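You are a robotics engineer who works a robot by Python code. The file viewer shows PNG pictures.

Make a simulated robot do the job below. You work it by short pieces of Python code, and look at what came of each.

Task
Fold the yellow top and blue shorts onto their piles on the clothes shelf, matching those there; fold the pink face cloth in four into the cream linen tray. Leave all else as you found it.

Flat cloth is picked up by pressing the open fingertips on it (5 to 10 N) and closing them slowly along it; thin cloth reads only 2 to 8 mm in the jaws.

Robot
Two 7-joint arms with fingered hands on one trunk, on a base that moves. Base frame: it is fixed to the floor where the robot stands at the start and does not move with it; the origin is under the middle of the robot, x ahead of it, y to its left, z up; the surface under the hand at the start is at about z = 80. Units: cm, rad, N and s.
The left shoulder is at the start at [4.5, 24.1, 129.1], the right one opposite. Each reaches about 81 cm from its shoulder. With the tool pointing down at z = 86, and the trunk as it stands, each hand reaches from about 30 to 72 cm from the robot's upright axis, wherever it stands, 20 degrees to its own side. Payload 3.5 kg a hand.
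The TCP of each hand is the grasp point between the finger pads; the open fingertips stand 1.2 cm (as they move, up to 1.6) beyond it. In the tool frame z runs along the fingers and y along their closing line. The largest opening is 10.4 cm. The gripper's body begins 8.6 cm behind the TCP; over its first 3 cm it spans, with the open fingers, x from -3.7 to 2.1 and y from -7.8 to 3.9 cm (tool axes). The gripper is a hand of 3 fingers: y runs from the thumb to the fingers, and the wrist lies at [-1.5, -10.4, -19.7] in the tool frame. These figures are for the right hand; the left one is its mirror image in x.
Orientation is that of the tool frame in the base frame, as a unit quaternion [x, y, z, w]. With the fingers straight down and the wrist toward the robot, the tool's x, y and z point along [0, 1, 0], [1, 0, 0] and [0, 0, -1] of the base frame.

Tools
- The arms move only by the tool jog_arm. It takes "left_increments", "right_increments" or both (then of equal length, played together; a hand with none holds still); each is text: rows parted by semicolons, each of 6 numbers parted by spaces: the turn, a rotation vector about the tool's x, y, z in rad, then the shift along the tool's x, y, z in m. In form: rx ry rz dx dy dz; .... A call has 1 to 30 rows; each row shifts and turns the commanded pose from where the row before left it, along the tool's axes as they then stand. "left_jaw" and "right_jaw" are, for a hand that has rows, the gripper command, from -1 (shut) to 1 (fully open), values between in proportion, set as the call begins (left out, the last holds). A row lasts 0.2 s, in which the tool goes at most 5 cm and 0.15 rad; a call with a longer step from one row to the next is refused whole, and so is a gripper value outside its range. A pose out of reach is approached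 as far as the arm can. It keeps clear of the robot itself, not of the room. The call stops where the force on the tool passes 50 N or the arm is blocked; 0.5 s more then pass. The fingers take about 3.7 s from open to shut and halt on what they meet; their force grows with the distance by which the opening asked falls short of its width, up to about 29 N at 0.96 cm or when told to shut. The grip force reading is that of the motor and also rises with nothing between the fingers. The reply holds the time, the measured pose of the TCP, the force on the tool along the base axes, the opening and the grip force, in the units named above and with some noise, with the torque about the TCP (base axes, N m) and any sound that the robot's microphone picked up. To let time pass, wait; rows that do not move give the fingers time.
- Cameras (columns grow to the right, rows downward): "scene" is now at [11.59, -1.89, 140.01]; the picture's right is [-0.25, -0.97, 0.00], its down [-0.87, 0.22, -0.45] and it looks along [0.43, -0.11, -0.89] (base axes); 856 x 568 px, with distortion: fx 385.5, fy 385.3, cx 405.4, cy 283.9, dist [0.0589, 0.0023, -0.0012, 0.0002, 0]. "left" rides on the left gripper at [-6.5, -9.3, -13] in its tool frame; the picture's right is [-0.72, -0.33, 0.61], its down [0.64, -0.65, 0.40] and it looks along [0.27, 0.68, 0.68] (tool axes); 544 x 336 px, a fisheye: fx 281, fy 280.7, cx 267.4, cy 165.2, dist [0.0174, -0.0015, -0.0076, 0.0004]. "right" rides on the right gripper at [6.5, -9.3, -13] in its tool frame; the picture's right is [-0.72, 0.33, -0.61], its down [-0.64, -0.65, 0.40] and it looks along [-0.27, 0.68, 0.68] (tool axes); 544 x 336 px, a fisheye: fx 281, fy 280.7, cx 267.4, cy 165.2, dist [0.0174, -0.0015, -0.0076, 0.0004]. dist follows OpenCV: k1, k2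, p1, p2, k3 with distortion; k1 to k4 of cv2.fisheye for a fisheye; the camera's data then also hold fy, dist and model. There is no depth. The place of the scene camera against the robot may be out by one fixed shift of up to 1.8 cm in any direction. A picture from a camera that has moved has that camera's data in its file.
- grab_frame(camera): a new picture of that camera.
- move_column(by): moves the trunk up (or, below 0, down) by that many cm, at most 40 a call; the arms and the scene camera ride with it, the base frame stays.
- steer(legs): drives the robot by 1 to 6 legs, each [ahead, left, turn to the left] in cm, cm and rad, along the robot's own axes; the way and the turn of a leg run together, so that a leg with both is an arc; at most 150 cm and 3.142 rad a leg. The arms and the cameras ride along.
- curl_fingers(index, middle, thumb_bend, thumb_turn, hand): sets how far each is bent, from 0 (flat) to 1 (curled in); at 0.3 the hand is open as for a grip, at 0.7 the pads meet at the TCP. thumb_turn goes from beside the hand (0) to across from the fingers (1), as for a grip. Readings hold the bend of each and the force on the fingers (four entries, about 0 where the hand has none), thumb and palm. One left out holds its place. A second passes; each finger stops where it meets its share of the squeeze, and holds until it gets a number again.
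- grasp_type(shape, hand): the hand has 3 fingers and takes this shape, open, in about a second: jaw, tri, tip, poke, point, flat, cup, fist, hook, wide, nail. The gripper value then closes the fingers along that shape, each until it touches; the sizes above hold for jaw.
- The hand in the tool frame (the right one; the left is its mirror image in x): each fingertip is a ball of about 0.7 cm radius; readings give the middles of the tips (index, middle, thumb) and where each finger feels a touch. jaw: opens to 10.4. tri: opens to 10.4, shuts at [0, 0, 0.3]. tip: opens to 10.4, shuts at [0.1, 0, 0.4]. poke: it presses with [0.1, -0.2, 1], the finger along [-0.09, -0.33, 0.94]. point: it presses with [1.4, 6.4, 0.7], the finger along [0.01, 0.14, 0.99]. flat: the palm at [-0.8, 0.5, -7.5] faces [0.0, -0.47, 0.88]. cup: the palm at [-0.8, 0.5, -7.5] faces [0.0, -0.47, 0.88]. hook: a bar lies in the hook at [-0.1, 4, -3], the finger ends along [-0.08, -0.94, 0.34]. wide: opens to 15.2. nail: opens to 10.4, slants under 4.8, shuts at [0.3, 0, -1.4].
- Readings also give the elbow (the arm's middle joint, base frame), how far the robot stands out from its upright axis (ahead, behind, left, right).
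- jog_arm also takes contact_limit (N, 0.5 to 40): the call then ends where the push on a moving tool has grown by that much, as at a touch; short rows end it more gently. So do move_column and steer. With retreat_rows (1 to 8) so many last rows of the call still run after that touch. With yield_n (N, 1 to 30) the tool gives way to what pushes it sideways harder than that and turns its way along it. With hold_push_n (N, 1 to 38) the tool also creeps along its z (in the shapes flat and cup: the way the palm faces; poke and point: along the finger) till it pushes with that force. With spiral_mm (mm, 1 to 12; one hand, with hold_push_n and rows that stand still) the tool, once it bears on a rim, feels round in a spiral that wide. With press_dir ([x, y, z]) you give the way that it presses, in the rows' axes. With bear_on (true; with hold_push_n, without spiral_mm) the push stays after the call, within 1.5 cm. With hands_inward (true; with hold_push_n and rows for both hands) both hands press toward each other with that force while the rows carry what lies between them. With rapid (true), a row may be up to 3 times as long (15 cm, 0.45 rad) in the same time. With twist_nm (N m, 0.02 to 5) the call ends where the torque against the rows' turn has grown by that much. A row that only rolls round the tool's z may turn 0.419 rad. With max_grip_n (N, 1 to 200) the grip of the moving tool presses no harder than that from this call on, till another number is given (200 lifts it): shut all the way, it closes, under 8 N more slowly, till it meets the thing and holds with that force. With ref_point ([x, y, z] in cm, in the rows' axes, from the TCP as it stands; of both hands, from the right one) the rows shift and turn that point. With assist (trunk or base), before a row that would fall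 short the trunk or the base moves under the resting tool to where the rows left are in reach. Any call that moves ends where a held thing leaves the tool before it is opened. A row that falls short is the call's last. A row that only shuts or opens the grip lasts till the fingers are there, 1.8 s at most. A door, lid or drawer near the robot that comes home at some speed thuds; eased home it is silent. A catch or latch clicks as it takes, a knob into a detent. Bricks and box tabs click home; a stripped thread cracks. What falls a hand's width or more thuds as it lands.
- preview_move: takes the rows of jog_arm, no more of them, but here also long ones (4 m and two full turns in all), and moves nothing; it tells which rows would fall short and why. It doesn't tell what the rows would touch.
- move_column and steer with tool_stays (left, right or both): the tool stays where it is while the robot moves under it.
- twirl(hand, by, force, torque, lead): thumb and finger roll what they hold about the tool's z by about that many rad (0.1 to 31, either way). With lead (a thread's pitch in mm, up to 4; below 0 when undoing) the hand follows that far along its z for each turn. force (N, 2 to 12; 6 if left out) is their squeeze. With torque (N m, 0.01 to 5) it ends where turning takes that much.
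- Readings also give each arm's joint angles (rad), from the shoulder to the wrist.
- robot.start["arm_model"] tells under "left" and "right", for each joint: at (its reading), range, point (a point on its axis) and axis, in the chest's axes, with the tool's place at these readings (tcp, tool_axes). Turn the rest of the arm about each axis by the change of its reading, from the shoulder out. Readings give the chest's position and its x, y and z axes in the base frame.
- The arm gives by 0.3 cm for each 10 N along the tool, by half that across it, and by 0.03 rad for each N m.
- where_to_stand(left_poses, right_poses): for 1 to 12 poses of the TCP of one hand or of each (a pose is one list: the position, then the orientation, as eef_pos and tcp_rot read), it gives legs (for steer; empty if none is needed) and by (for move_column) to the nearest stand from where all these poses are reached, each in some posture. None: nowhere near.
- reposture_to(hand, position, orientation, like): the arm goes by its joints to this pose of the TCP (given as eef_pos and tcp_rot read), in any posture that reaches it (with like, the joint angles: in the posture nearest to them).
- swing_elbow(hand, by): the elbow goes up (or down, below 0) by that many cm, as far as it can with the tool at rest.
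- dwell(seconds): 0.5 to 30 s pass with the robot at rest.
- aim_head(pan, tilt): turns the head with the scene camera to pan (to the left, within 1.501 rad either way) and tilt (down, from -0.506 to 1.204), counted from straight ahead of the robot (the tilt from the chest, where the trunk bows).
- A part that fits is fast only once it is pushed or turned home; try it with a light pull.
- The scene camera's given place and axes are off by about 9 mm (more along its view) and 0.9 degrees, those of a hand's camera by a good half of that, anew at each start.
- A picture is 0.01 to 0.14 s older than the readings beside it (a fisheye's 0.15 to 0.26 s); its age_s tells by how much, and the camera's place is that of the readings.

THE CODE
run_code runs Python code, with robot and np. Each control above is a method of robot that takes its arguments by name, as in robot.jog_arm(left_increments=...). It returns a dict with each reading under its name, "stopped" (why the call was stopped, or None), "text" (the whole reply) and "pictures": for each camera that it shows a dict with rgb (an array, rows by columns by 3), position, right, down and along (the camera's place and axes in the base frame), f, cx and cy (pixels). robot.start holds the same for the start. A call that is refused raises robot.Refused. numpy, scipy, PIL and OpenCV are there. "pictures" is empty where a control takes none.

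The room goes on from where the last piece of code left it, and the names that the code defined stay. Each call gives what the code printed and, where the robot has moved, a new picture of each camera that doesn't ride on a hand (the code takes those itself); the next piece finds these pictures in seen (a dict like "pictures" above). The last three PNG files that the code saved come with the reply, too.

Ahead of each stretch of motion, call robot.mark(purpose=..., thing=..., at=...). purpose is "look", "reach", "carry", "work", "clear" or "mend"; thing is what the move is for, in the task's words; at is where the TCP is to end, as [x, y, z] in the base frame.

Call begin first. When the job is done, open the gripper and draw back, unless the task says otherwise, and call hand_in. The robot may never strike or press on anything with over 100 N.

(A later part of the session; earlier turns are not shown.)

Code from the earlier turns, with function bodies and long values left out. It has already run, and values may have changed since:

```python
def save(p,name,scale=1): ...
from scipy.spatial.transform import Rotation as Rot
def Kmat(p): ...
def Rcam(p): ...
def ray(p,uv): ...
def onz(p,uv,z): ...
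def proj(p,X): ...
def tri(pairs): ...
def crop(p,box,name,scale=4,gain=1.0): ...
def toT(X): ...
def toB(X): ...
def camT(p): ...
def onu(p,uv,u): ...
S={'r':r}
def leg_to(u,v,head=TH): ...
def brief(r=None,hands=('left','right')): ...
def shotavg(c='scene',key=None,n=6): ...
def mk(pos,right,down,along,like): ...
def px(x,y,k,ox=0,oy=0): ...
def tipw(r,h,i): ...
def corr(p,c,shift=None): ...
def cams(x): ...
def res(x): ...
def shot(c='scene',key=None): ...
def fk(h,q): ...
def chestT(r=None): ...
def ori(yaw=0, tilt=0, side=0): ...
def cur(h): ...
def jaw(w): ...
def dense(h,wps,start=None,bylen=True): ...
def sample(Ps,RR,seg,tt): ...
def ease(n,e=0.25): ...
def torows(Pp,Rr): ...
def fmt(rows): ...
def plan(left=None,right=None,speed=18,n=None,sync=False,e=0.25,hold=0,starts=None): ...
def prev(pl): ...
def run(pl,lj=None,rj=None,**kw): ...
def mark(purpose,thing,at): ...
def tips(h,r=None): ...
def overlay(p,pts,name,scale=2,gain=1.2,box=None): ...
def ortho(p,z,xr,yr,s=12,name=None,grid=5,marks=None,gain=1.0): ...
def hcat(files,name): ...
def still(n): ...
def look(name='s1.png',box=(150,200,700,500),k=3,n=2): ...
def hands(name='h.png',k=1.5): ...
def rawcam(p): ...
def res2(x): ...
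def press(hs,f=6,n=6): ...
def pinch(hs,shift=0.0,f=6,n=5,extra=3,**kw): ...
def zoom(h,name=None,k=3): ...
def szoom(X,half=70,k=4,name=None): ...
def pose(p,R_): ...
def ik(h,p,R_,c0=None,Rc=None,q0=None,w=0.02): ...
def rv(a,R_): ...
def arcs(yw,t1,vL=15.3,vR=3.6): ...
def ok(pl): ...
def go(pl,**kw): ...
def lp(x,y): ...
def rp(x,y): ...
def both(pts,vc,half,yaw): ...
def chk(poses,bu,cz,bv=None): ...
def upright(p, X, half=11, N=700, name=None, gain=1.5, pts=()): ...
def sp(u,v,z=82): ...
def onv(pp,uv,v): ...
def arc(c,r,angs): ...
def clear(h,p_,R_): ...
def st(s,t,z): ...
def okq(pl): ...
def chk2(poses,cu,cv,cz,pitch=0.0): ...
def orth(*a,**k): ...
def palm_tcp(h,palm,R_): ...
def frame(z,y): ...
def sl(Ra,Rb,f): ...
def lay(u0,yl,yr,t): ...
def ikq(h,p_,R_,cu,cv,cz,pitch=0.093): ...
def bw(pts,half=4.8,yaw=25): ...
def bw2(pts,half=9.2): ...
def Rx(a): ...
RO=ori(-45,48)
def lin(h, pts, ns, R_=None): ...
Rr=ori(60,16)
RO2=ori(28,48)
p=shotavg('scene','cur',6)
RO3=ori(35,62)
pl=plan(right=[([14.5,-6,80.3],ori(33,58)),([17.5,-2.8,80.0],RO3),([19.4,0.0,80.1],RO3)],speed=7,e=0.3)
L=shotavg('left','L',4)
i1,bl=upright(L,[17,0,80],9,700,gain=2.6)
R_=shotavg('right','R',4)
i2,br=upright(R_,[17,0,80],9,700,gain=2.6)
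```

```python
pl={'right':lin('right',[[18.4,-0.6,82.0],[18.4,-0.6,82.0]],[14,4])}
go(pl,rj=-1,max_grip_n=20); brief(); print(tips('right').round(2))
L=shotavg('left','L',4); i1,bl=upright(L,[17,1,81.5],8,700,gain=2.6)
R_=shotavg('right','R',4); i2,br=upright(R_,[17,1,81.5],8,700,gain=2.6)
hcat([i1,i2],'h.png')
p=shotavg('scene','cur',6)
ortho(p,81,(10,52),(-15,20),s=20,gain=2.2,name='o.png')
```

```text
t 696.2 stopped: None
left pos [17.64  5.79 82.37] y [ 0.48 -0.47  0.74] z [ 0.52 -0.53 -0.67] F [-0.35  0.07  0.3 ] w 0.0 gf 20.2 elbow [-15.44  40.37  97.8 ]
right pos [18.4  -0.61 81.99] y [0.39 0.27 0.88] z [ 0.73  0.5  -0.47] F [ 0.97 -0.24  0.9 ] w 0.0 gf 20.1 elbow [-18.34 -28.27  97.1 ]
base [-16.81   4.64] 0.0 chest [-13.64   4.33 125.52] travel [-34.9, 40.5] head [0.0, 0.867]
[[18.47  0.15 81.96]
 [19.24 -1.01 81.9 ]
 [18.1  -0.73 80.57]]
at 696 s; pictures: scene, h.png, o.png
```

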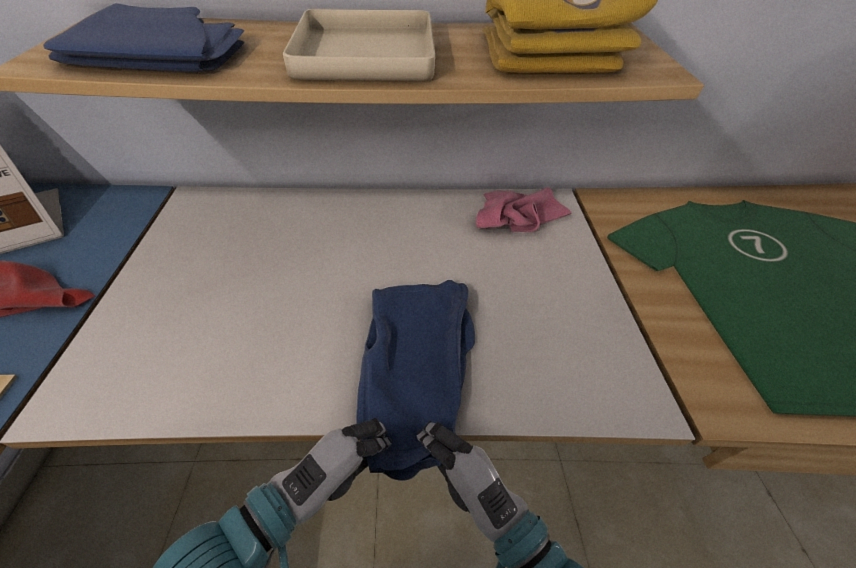

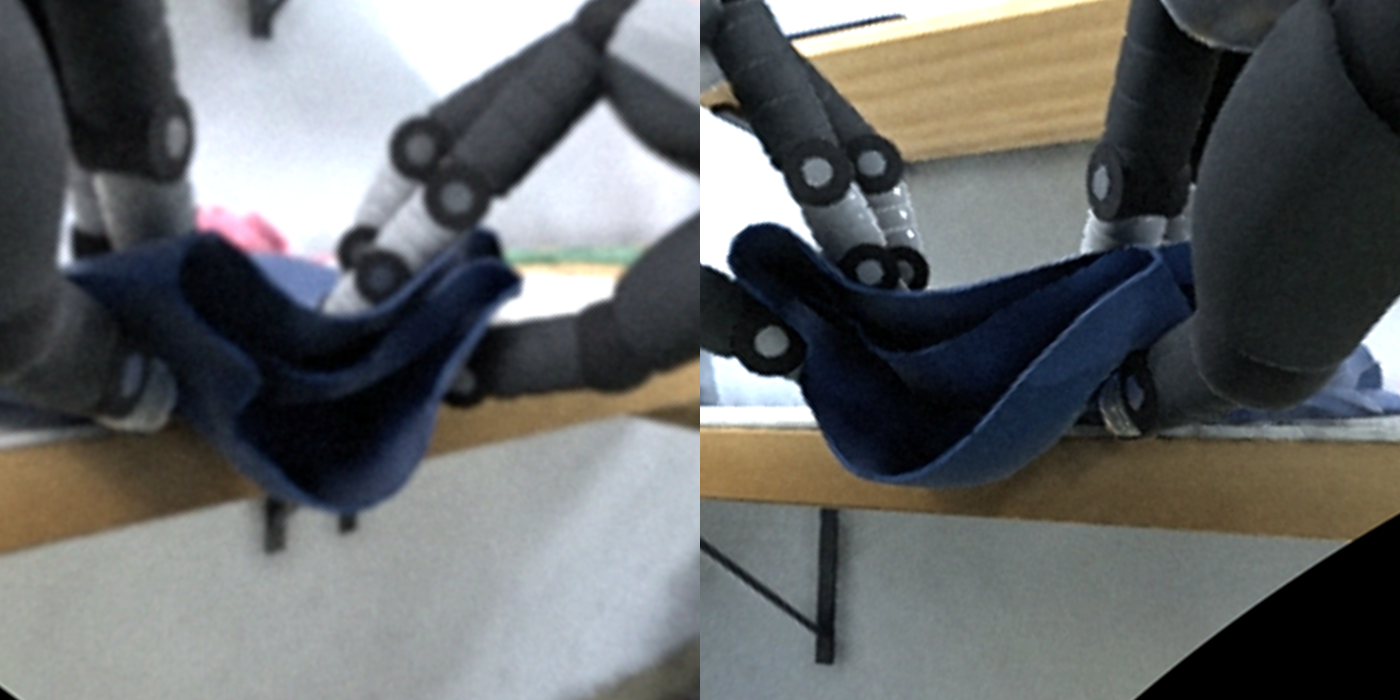

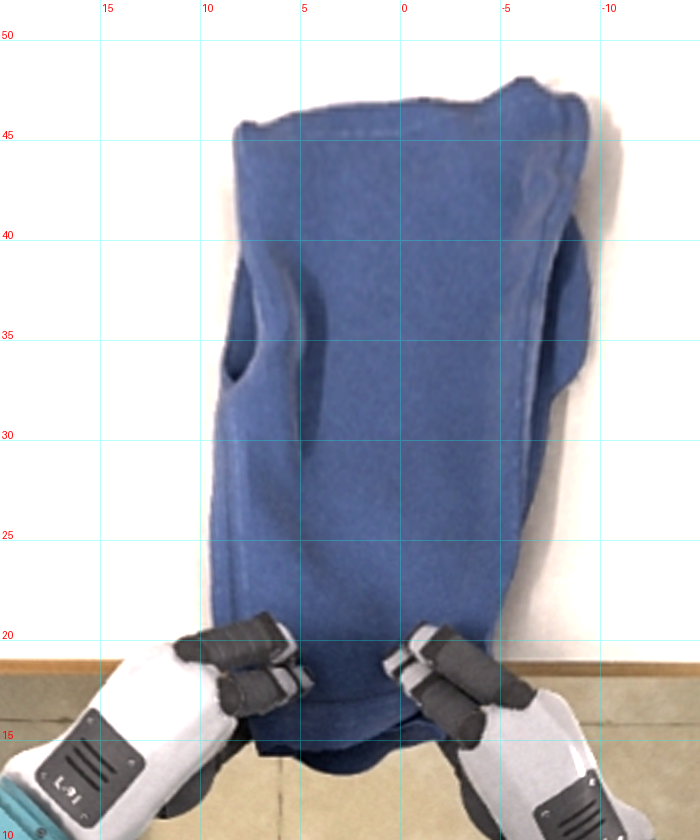

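```python
def Ry(a): return Rot.from_euler('y',a,degrees=True).as_matrix()
mark('work','blue shorts',[49,1.7,83])
RL0=cur('left')[1]; RR0=cur('right')[1]
def hf(pts): return [([u-0.3,5.8+dv,z],Ry(a)@RL0) for u,dv,z,a in pts],[([u+0.3,-0.7+dv,z],Ry(a*1.22)@RR0) for u,dv,z,a in pts]
Lw,Rw=hf([(19.2,0,85.5,6),(23,-0.1,90.5,16),(27.5,-0.3,93.3,26)])
pl=plan(left=Lw,right=Rw,speed=11,sync=True); print(okq(pl))
go(pl); brief()
b=toT(list(S['r']['robot x, y, heading'][:2])+[0])
S['r']=robot.steer(legs=[[8,0,0]]); brief()
Lw,Rw=hf([(42.5,-0.6,90.8,42),(47,-0.8,86.5,50),(48.8,-0.9,83.6,54)])
pl=plan(left=Lw,right=Rw,speed=9,sync=True); print(okq(pl))
p=shotavg('scene','cur',4)
```

```text
True
t 698.9 stopped: None
left pos [27.11  5.45 93.37] y [ 0.75 -0.48  0.46] z [ 0.18 -0.52 -0.83] F [-2.74  1.34  0.4 ] w 0.0 gf 20.3 elbow [-3.04 40.84 99.1 ]
right pos [27.73 -0.99 93.33] y [0.79 0.27 0.55] z [ 0.37  0.51 -0.78] F [-1.32 -0.99 -0.4 ] w 0.0 gf 20.3 elbow [-10.46 -29.18  96.6 ]
base [-16.81   4.64] 0.0 chest [-13.64   4.33 125.52] travel [-34.9, 40.5] head [0.0, 0.867]
t 700.2 stopped: None
left pos [35.12  5.46 93.33] y [ 0.75 -0.48  0.46] z [ 0.18 -0.52 -0.83] F [-2.04  0.98  0.9 ] w 0.0 gf 20.1 elbow [ 4.89 40.83 99.1 ]
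right pos [35.75 -1.01 93.29] y [0.79 0.27 0.55] z [ 0.37  0.5  -0.78] F [-0.34 -0.47 -0.3 ] w 0.0 gf 20.0 elbow [ -2.53 -29.19  96.6 ]
base [-8.9   4.34] 0.004 chest [ -5.61   4.34 125.52] travel [-34.9, 40.5] head [0.0, 0.867]
True
at 700 s; pictures: scene
```

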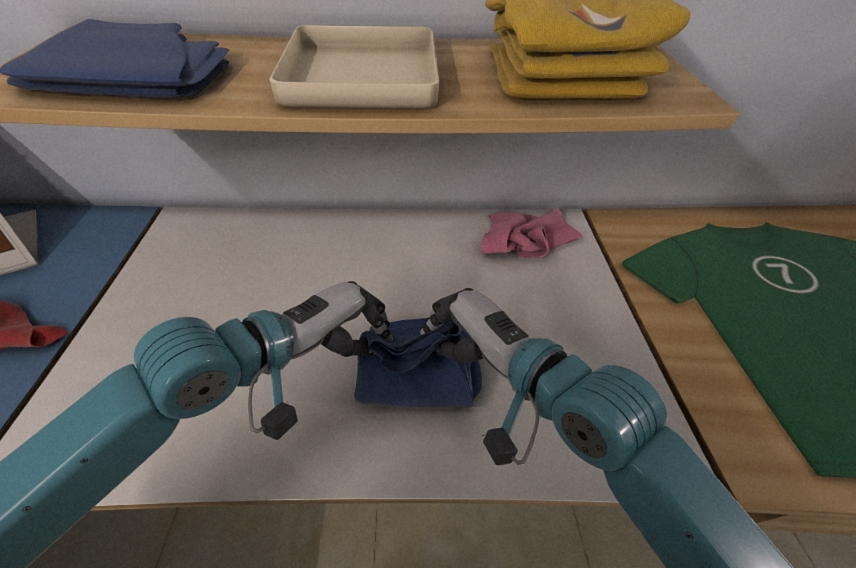

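```python
go(pl); brief()
p=shotavg('scene','cur',6)
ortho(p,82,(25,60),(-15,20),s=22,gain=2.2,name='o.png')
L=shotavg('left','L',4); i1,bl=upright(L,[45,1,82],11,700,gain=2.6)
R_=shotavg('right','R',4); i2,br=upright(R_,[45,1,82],11,700,gain=2.6)
hcat([i1,i2],'h.png')
```

```text
t 703.6 stopped: None
left pos [48.44  4.88 83.66] y [ 0.88 -0.47  0.06] z [-0.23 -0.53 -0.82] F [-2.34  1.94 -0.1 ] w 0.0 gf 20.1 elbow [ 18.78  30.31 105.1 ]
right pos [49.08 -1.56 83.65] y [0.96 0.27 0.01] z [-0.13  0.5  -0.85] F [-1.61  0.73 -0.1 ] w 0.0 gf 19.6 elbow [ 15.61 -24.34 102.4 ]
base [-8.86  4.34] 0.004 chest [ -5.66   4.33 125.55] travel [-34.9, 40.5] head [0.0, 0.867]
at 704 s; pictures: scene, o.png, h.png
```

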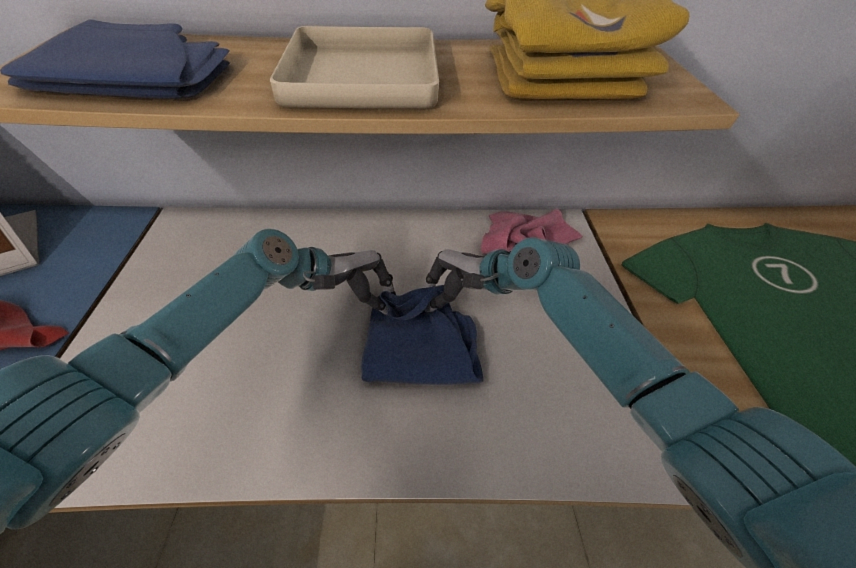

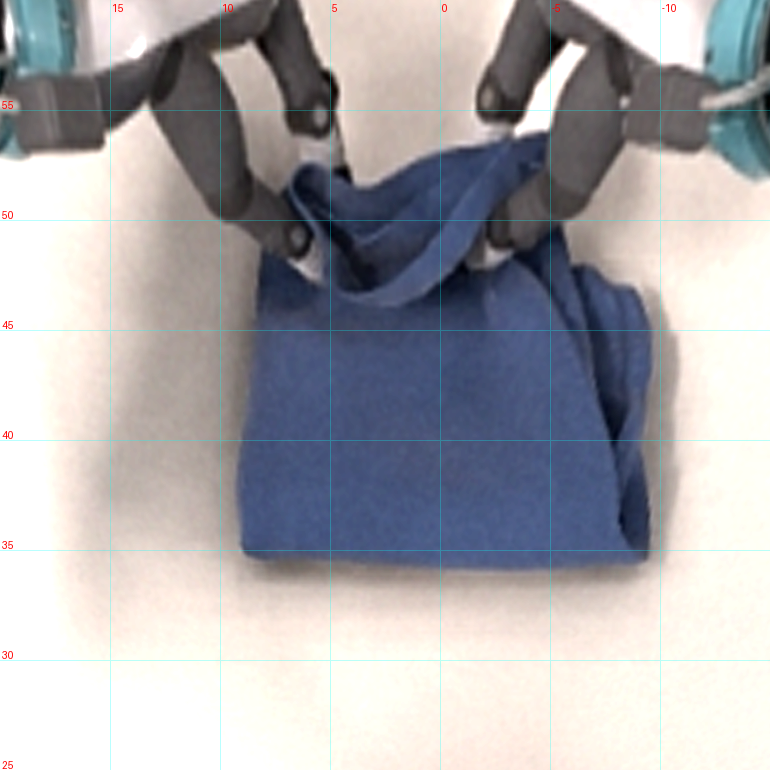

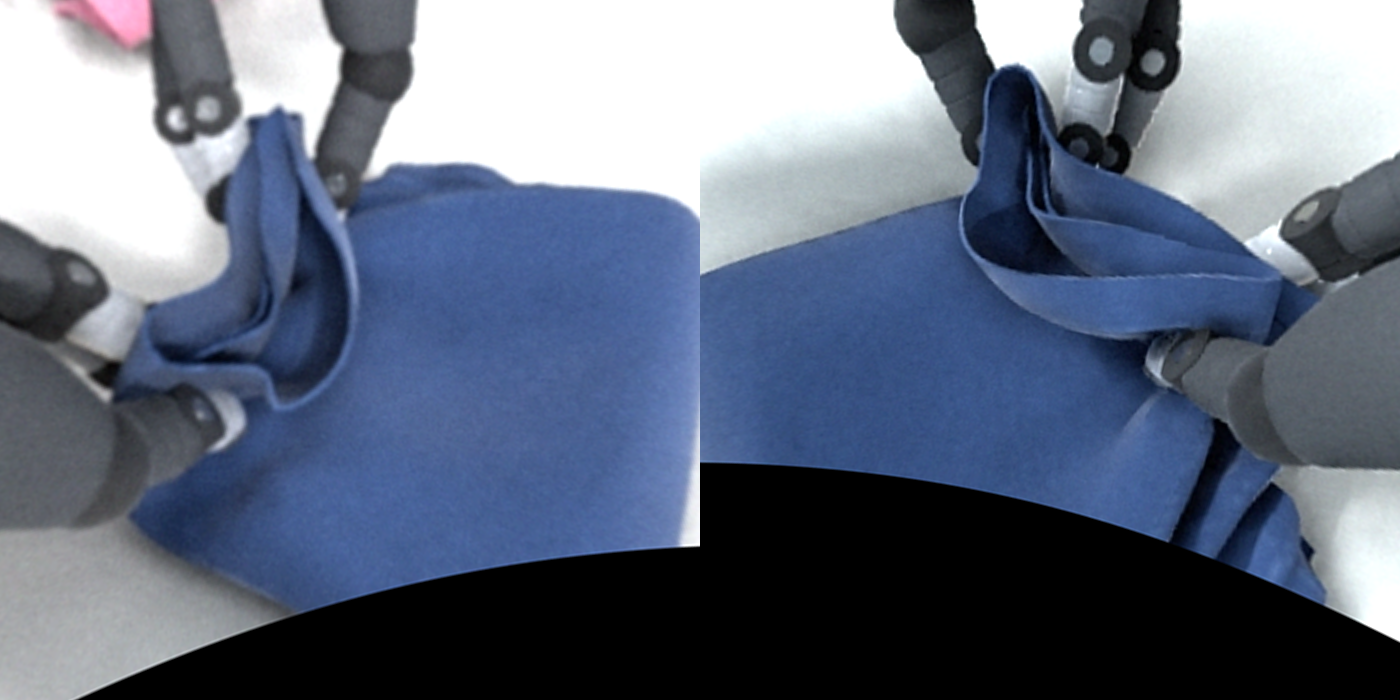

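```python
mark('clear','blue shorts',[54,1.7,88])
Lw,Rw=hf([(49.2,-0.9,82.9,52)])
go(plan(left=Lw,right=Rw,n=3))
Lw,Rw=hf([(50.2,-0.9,82.8,50),(55.0,-0.9,82.9,36),(56.2,-0.9,84,32),(54,-0.9,88,28)])
Lw=[(np.array(q)+[0,d,0],R) for (q,R),d in zip(Lw,[0.1,0.4,0.8,2])]; Rw=[(np.array(q)-[0,d,0],R) for (q,R),d in zip(Rw,[0,0.2,0.6,2])]
pl=plan(left=Lw,right=Rw,n=16,sync=True,e=0.3); print(okq(pl))
go(pl,lj=jaw(2.8),rj=jaw(2.8)); brief()
p=shotavg('scene','cur',6)
ortho(p,82,(25,60),(-15,20),s=22,gain=2.2,name='o.png')
L=shotavg('left','L',4); i1,bl=upright(L,[48,1,82],11,700,gain=2.6)
R_=shotavg('right','R',4); i2,br=upright(R_,[48,1,82],11,700,gain=2.6)
hcat([i1,i2],'h.png')
```

```text
left hand would fall short: row 9 (row 9: the arm is stretched; short by 0.5 cm and 0.017 rad; another posture
left hand would fall short: row 9 (row 9: the arm is stretched; short by 0.5 cm and 0.017 rad; another posture of the arm reaches the last pose; with assist the robot looks for a place from which the rows are in reach)
left fingertips at the last pose, as now bent (base frame): [[51.5, -15.1, 88.0], [52.8, -14.6, 87.5], [51.2, -13.7, 87.1]]
right fingertips at the last pose, as now bent (base frame): [[48.8, -23.8, 88.0], [49.0, -25.0, 87.5], [47.5, -24.3, 86.9]]
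Traceback (most recent call last):
  File "code226", line 7, in <module>
    go(pl,lj=jaw(2.8),rj=jaw(2.8)); brief()
    ~~^^^^^^^^^^^^^^^^^^^^^^^^^^^^
  File "code43", line 9, in go
    if not ok(pl): raise RuntimeError('short')
                   ^^^^^^^^^^^^^^^^^^^^^^^^^^^
RuntimeError: short
at 705 s; pictures: scene
```

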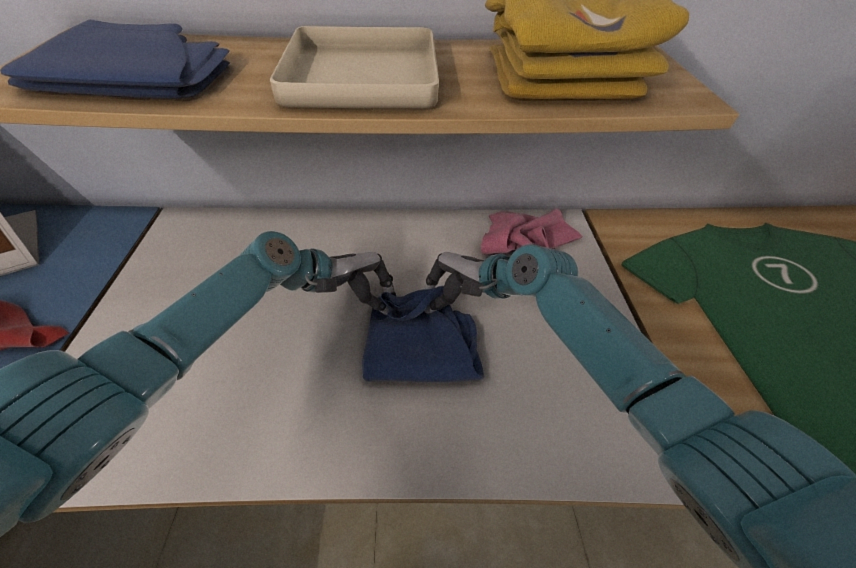

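```python
Lw,Rw=hf([(50.2,-0.9,82.9,47),(55.0,-0.9,83.2,29),(56.0,-0.9,84.5,26),(54,-0.9,88,24)])
Lw=[(np.array(q)+[0,d,0],R) for (q,R),d in zip(Lw,[0.1,0.4,0.8,2])]; Rw=[(np.array(q)-[0,d,0],R) for (q,R),d in zip(Rw,[0,0.2,0.6,2])]
pl=plan(left=Lw,right=Rw,n=16,sync=True,e=0.3); print(okq(pl))
go(pl,lj=jaw(2.8),rj=jaw(2.8)); brief()
p=shotavg('scene','cur',6)
ortho(p,82,(25,60),(-15,20),s=22,gain=2.2,name='o.png')
L=shotavg('left','L',4); i1,bl=upright(L,[48,1,82],11,700,gain=2.6)
R_=shotavg('right','R',4); i2,br=upright(R_,[48,1,82],11,700,gain=2.6)
hcat([i1,i2],'h.png')
```

```text
True
t 708.3 stopped: None
left pos [53.7   6.92 88.04] y [ 0.73 -0.47  0.49] z [ 0.21 -0.53 -0.82] F [-1.37  1.7   0.1 ] w 2.73 gf 0.1 elbow [ 16.65  32.01 103.2 ]
right pos [54.3  -3.68 88.03] y [0.77 0.26 0.58] z [ 0.41  0.5  -0.76] F [-0.22  0.01  0.  ] w 2.77 gf 0.0 elbow [ 12.56 -25.85 100.5 ]
base [-8.86  4.34] 0.004 chest [ -5.63   4.34 125.53] travel [-34.9, 40.5] head [0.0, 0.867]
at 708 s; pictures: scene, o.png, h.png
```

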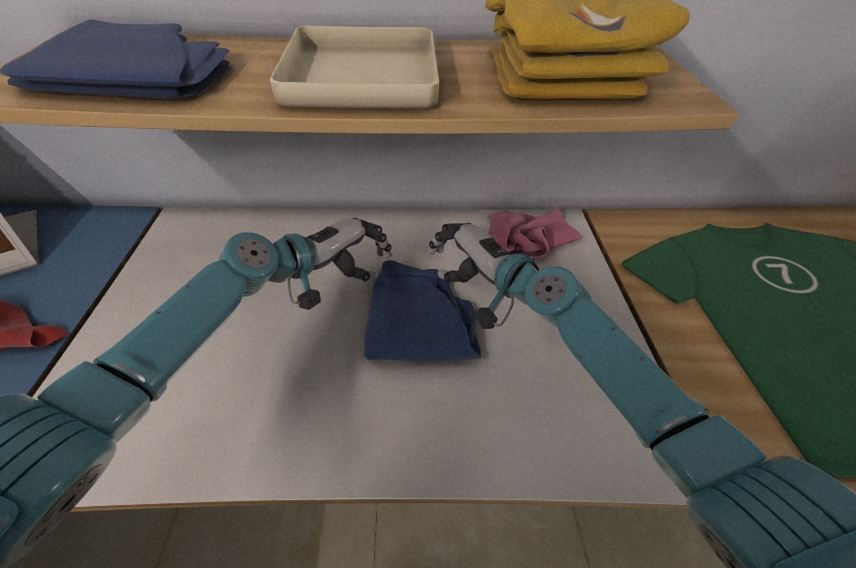

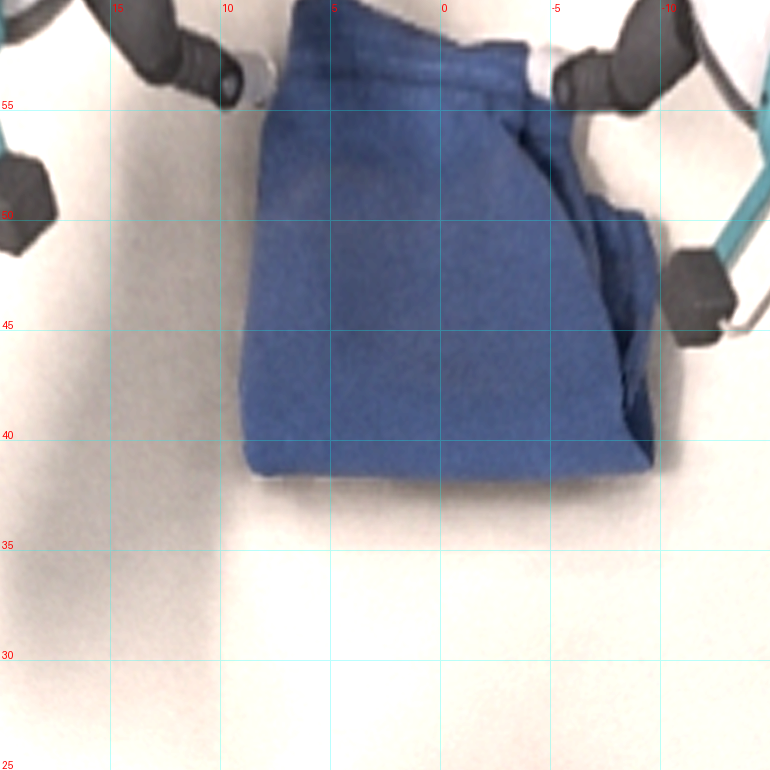

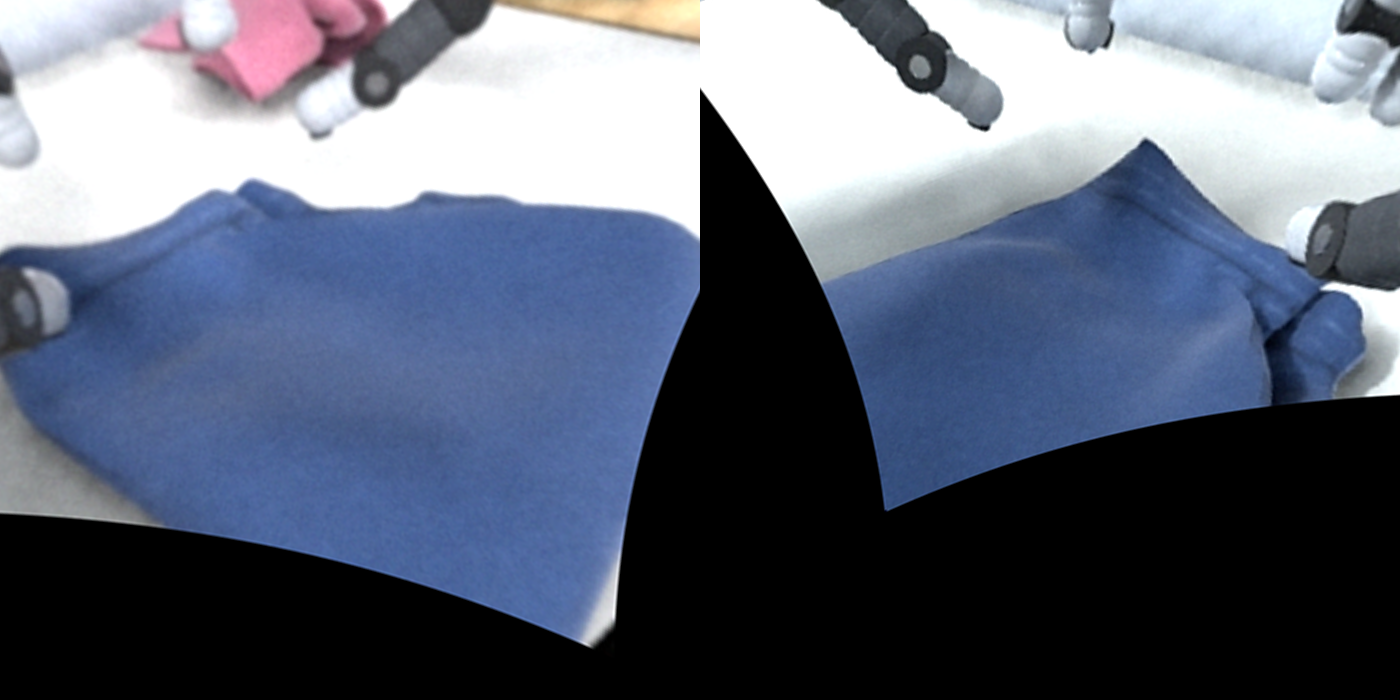

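```python
mark('reach','blue shorts',[39.6,0,82.2])
RL=ori(-20,20); RR=ori(20,20)
pl=plan(left=[([45,6.5,89],sl(cur('left')[1],RL,.6)),([39.0,5.3,86],RL)],right=[([45,-5.5,89],sl(cur('right')[1],RR,.6)),([39.0,-5.5,86],RR)],speed=13,sync=True); print(okq(pl))
go(pl,lj=jaw(4.8),rj=jaw(4.8)); brief()
tl=tips('left'); tr=tips('right'); print(tl.round(2),tr.round(2))
p=shotavg('scene','cur',6)
d=np.array([0.6,0,-3.8]); pts=list(tl+d)+list(tr+d)
L=shotavg('left','L',4); i1,bl=upright(L,[39,0,82],12,800,gain=2.6,pts=pts)
R_=shotavg('right','R',4); i2,br=upright(R_,[39,0,82],12,800,gain=2.6,pts=pts)
hcat([i1,i2],'h.png')
ortho(p,82,(25,65),(-15,20),s=20,gain=2.2,name='o.png')
```

```text
True
t 710.6 stopped: None
left pos [39.02  5.3  85.99] y [ 0.89 -0.32  0.34] z [ 0.32 -0.12 -0.94] F [-1.23  0.35  0.4 ] w 4.56 gf 0.1 elbow [ 4.41 31.94 96.4 ]
right pos [38.98 -5.6  86.04] y [0.88 0.32 0.34] z [ 0.32  0.12 -0.94] F [-1.15 -1.14 -0.1 ] w 4.56 gf 0.2 elbow [ -0.32 -25.43  95.8 ]
base [-8.86  4.34] 0.004 chest [ -5.64   4.33 125.52] travel [-34.9, 40.5] head [0.0, 0.867]
[[41.64  3.66 86.63]
 [42.21  5.26 86.65]
 [36.26  6.23 84.6 ]] [[41.61 -3.97 86.68]
 [42.24 -5.52 86.69]
 [36.35 -6.72 84.69]]
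at 711 s; pictures: scene, h.png, o.png
```

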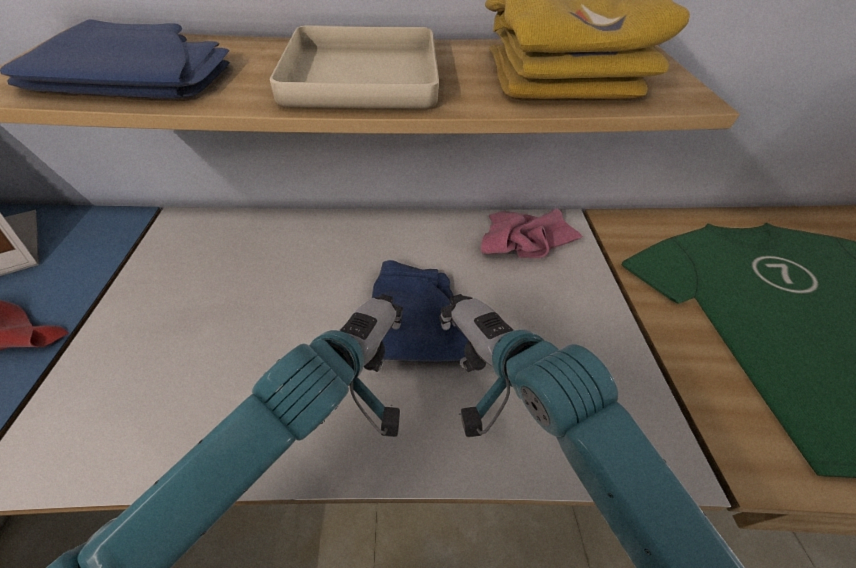

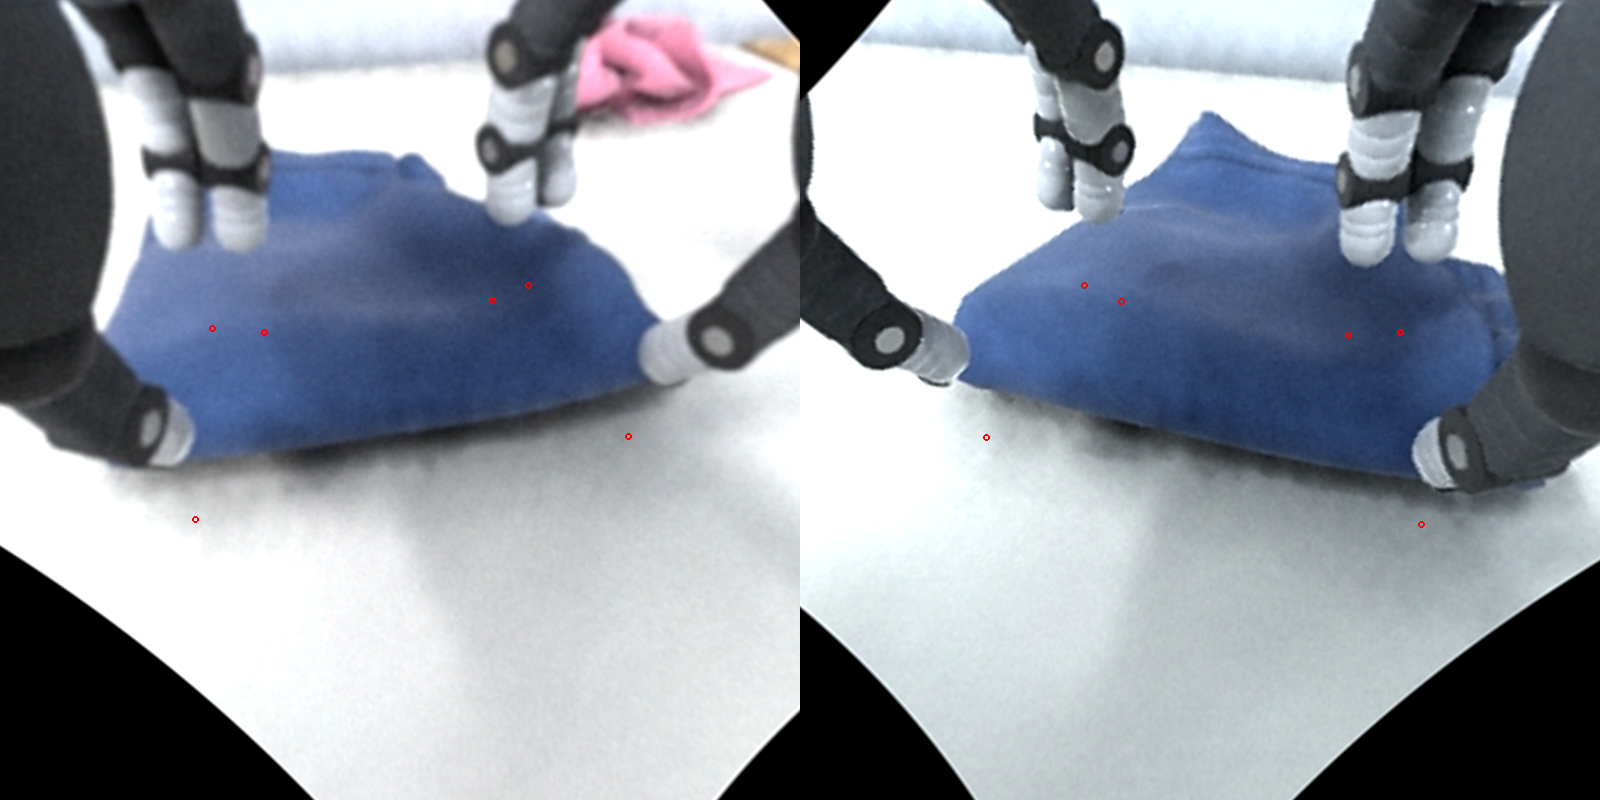

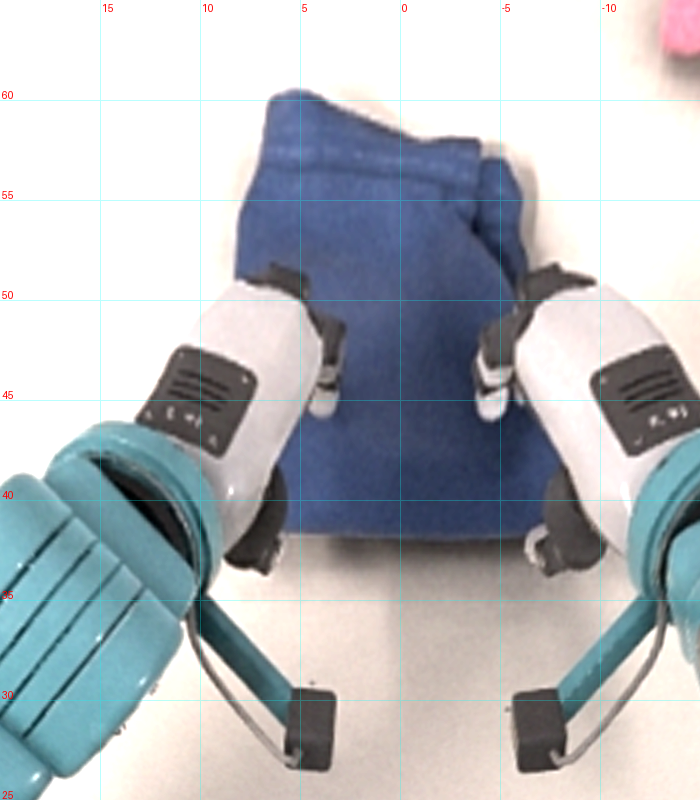

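```python
go(plan(left=[[39.5,5.3,82.35]],right=[[39.5,-5.6,82.3]],n=5)); brief(); print(tips('left').round(2),tips('right').round(2))
pl=plan(left=[([41.7,4.9,81.9],ori(-20,30))],right=[([41.7,-5.2,81.9],ori(20,30))],n=9,e=0.05,hold=4)
go(pl,lj=-1,rj=-1,max_grip_n=20); brief(); print(tips('left').round(2),tips('right').round(2))
L=shotavg('left','L',3); i1,bl=upright(L,[41,0,82],12,800,gain=2.6)
mark('carry','blue shorts',[58,38,119])
pl=plan(left=[([41.9,4.9,84],ori(-20,31)),([43,4.9,90],ori(-20,34))],right=[([41.9,-5.2,84],ori(20,31)),([43,-5.2,90],ori(20,34))],speed=9,sync=True)
go(pl); brief()
L=shotavg('left','L',3); i2,bl=upright(L,[43,0,87],12,800,gain=2.6)
hcat([i1,i2],'h.png')
```

```text
t 711.9 stopped: None
left pos [39.47  5.28 82.41] y [ 0.89 -0.32  0.34] z [ 0.32 -0.12 -0.94] F [-1.72  0.47  0.8 ] w 4.56 gf 0.1 elbow [ 4.89 32.36 96.5 ]
right pos [39.54 -5.56 82.35] y [0.88 0.32 0.34] z [ 0.32  0.12 -0.94] F [-0.85 -1.34 -0.2 ] w 4.6 gf 0.0 elbow [ -0.48 -25.06  95.7 ]
base [-8.86  4.34] 0.004 chest [ -5.65   4.33 125.5 ] travel [-34.9, 40.5] head [0.0, 0.867]
[[42.09  3.63 83.05]
 [42.67  5.23 83.07]
 [36.71  6.21 81.02]] [[42.16 -3.92 82.99]
 [42.8  -5.48 83.  ]
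 [36.91 -6.68 81.  ]]
t 714.8 stopped: None
left pos [41.67  4.84 82.07] y [ 0.81 -0.3   0.5 ] z [ 0.47 -0.17 -0.86] F [-2.98 -0.39  4.7 ] w 0.0 gf 20.1 elbow [ 3.32 30.93 95.9 ]
right pos [41.7  -5.28 82.09] y [0.81 0.3  0.5 ] z [ 0.47  0.17 -0.86] F [-1.56 -1.2   4.3 ] w 0.0 gf 20.0 elbow [ -1.23 -24.3   95.5 ]
base [-8.86  4.34] 0.004 chest [ -5.72   4.33 125.5 ] travel [-34.9, 40.5] head [0.0, 0.867]
[[41.96  3.95 81.84]
 [42.58  5.77 82.04]
 [40.73  5.2  81.02]] [[41.99 -4.35 81.88]
 [42.65 -6.   81.88]
 [40.78 -5.51 81.09]]
t 716.4 stopped: None
left pos [43.12  5.01 89.75] y [ 0.78 -0.28  0.56] z [ 0.52 -0.19 -0.83] F [-1.77 -0.42 -0.2 ] w 0.0 gf 20.2 elbow [ 5.25 32.51 96.7 ]
right pos [43.11 -5.16 89.73] y [0.78 0.28 0.56] z [ 0.52  0.19 -0.83] F [-0.2 -0.3 -0.8] w 0.0 gf 20.5 elbow [  0.08 -24.83  95.7 ]
base [-8.86  4.34] 0.004 chest [ -5.63   4.34 125.53] travel [-34.9, 40.5] head [0.0, 0.867]
at 717 s; pictures: scene, h.png
```

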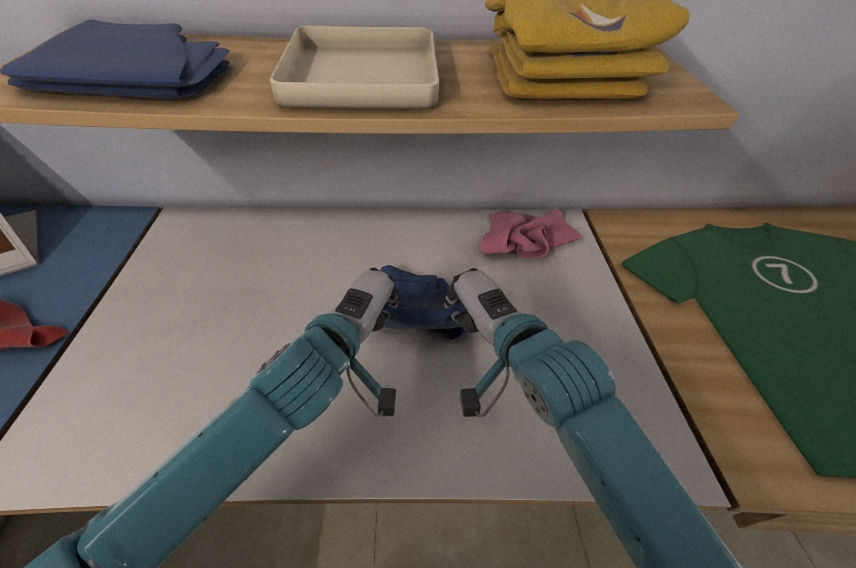

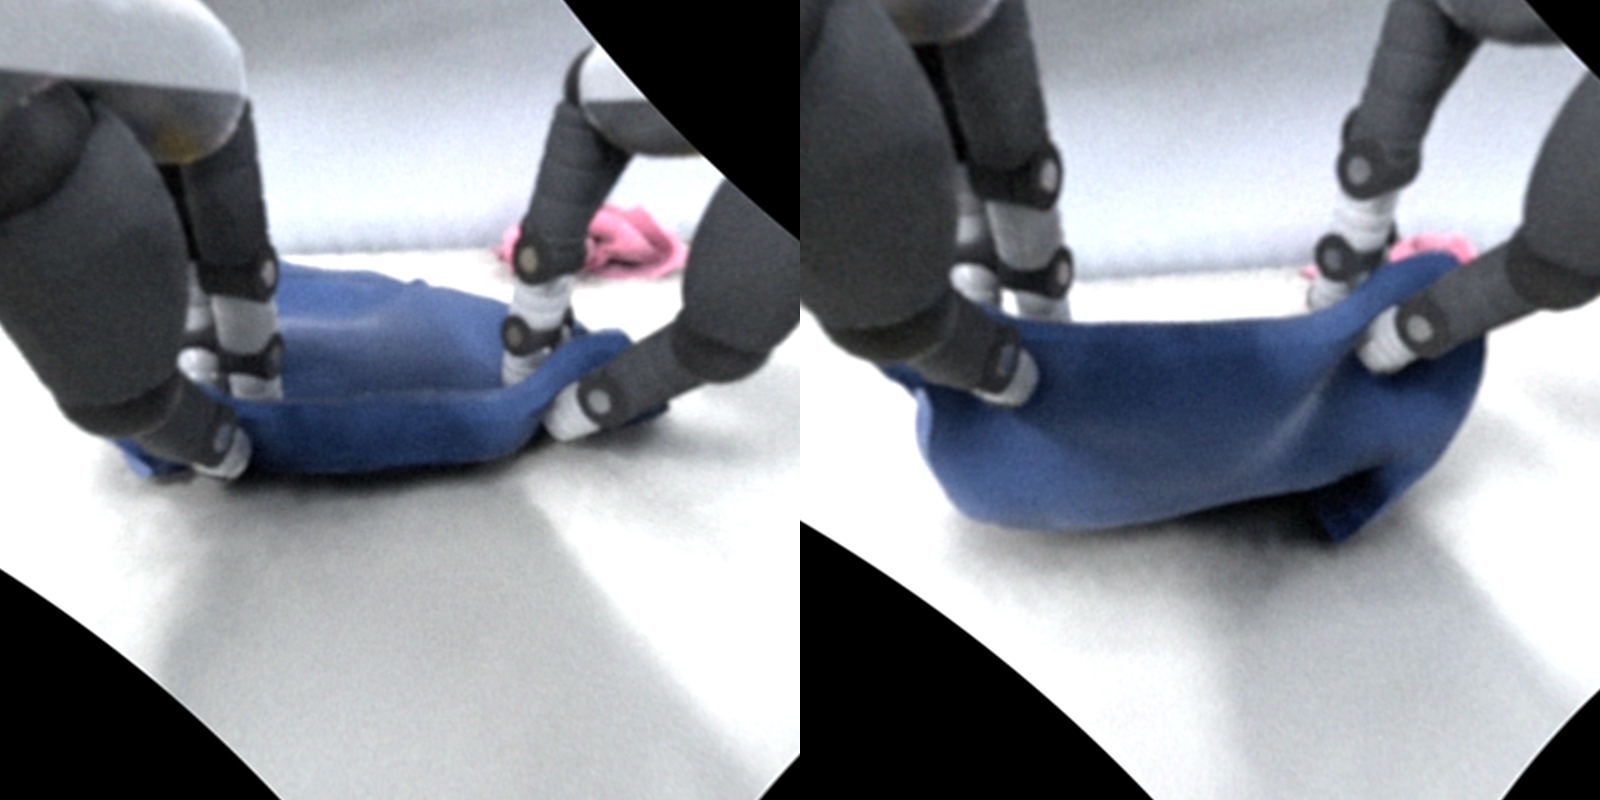

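```python
def bw3(pts,half=5.05,yaw=20):
    return [([u,v+half,z],ori(-yaw,t)) for u,v,z,t in pts],[([u,v-half,z],ori(yaw,t)) for u,v,z,t in pts]
Lw,Rw=bw3([(42.5,0.5,97,38),(39,3,106,42)])
pl=plan(left=Lw,right=Rw,speed=12,sync=True); print(okq(pl))
go(pl); brief()
S['r']=robot.move_column(by=16.5); brief()
p=shotavg('scene','cur',6)
L=shotavg('left','L',3); i1,bl=upright(L,[39,3,116],14,800,gain=2.6)
R_=shotavg('right','R',3); i2,br=upright(R_,[39,3,116],14,800,gain=2.6)
hcat([i1,i2],'h.png')
upright(p,[39,3,114],14,800,gain=2.4,name='o.png')
```

```text
True
t 719.0 stopped: None
left pos [ 38.93   7.99 106.  ] y [ 0.7  -0.26  0.67] z [ 0.63 -0.23 -0.75] F [-1.24 -0.41 -0.3 ] w 0.0 gf 19.7 elbow [ 6.94 35.72 97.9 ]
right pos [ 38.94  -2.09 105.97] y [0.7  0.26 0.67] z [ 0.63  0.23 -0.74] F [-0.95 -0.84 -0.6 ] w 0.0 gf 20.6 elbow [  3.16 -24.94  96.3 ]
base [-8.86  4.34] 0.004 chest [ -5.63   4.32 125.51] travel [-34.9, 40.5] head [0.0, 0.867]
t 721.9 stopped: None
left pos [ 38.99   8.01 122.46] y [ 0.7  -0.26  0.67] z [ 0.63 -0.23 -0.74] F [-1.82  0.97  0.  ] w 0.0 gf 19.9 elbow [  2.43  30.45 113.  ]
right pos [ 39.    -2.05 122.43] y [0.7  0.25 0.67] z [ 0.63  0.23 -0.74] F [-0.11 -1.02  0.4 ] w 0.0 gf 20.2 elbow [  1.37 -22.76 112.8 ]
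base [-8.86  4.34] 0.004 chest [ -8.19   4.33 141.99] travel [-51.4, 24.0] head [0.0, 0.867]
at 723 s; pictures: scene, h.png, o.png
```

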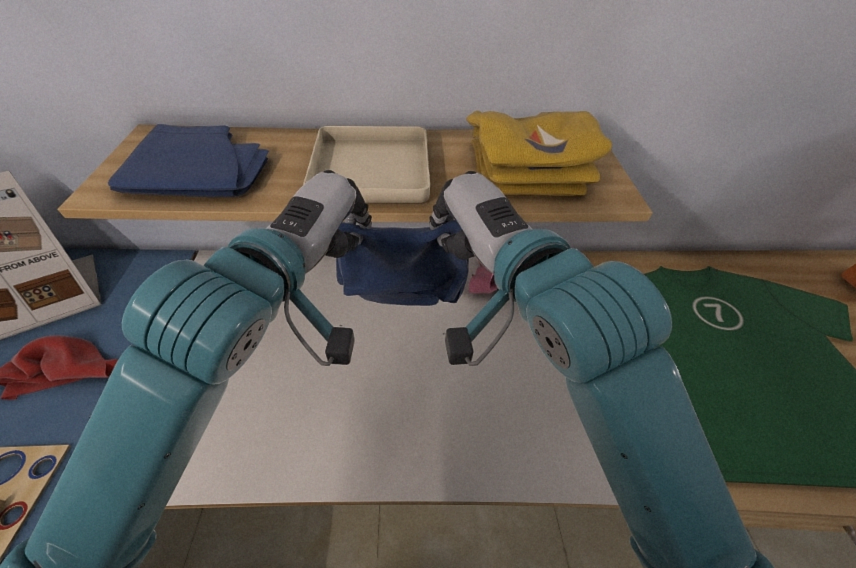

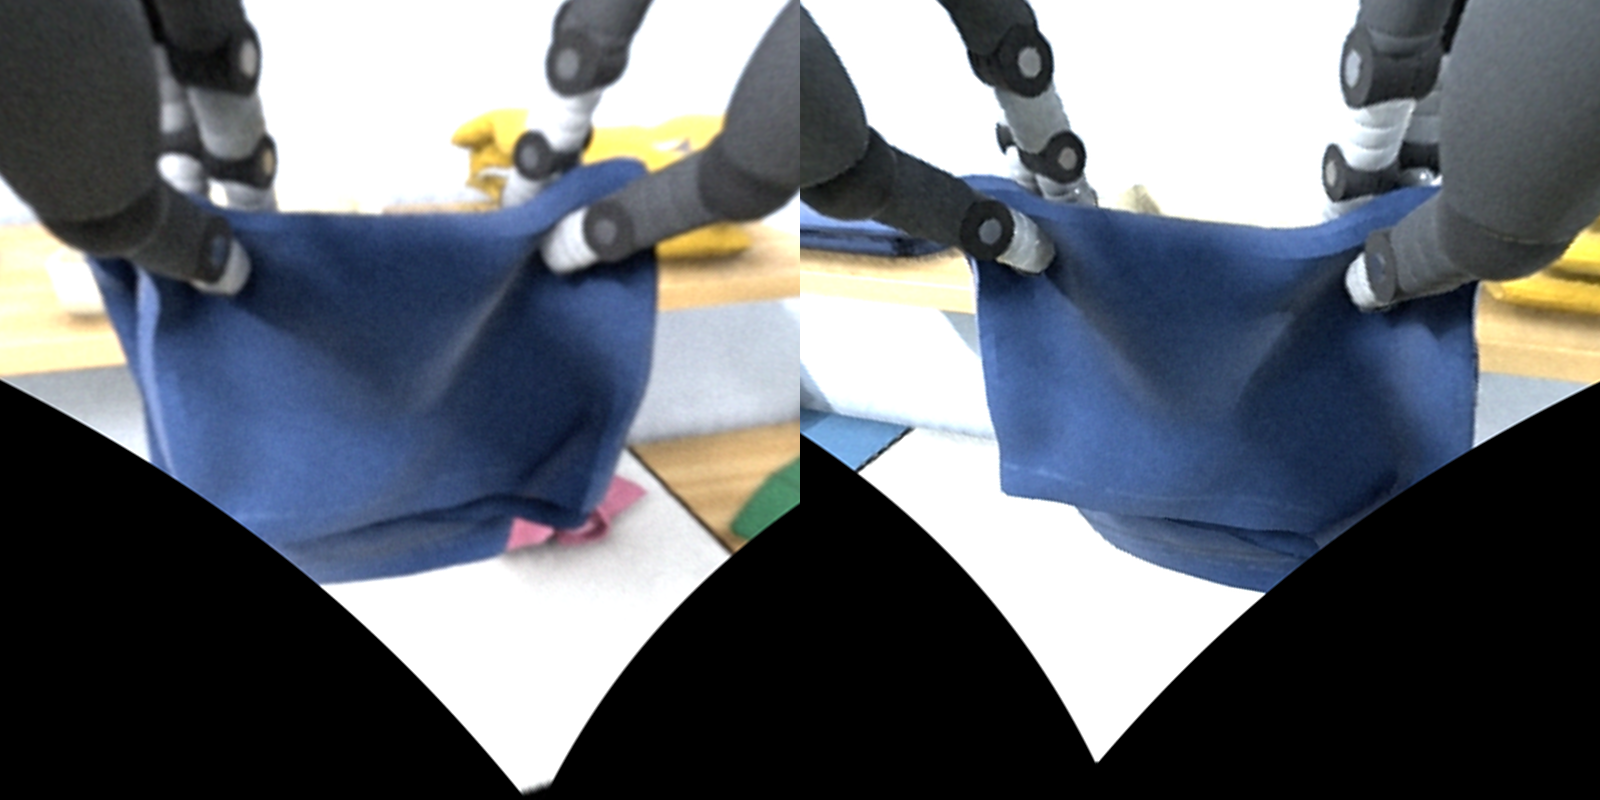

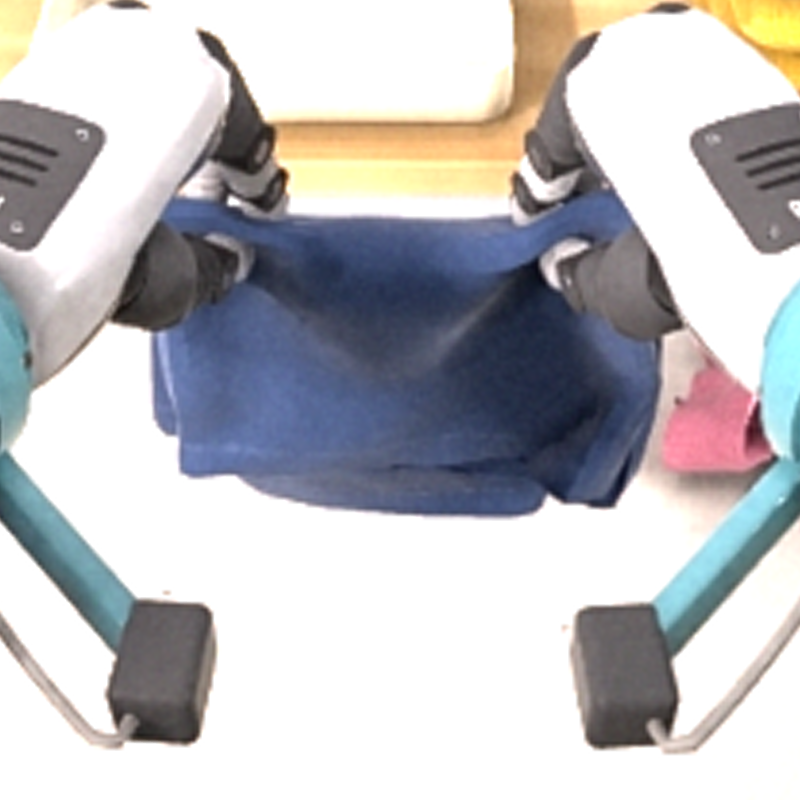

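```python
_,bs=upright(p,[39,3,114],14,800,gain=2.4)
print('band R',tri([(p,bs(535,513)),(L,bl(507,550))]))
print('leg in',tri([(p,bs(182,473)),(R_,br(202,493))]))
print('leg out',tri([(p,bs(615,505)),(L,bl(580,527))]))
print('band L',tri([(p,bs(240,480)),(R_,br(280,508))]))
```

```text
band R (array([ 39.64,  -2.2 , 106.97]), [0.07, 0.07])
leg in (array([ 37.66,  10.8 , 111.42]), [0.1, 0.1])
leg out (array([ 38.69,  -5.05, 108.63]), [0.04, 0.04])
band L (array([ 40.09,   9.05, 108.57]), [0.21, 0.21])
at 723 s; pictures: none, as the robot has not moved
```

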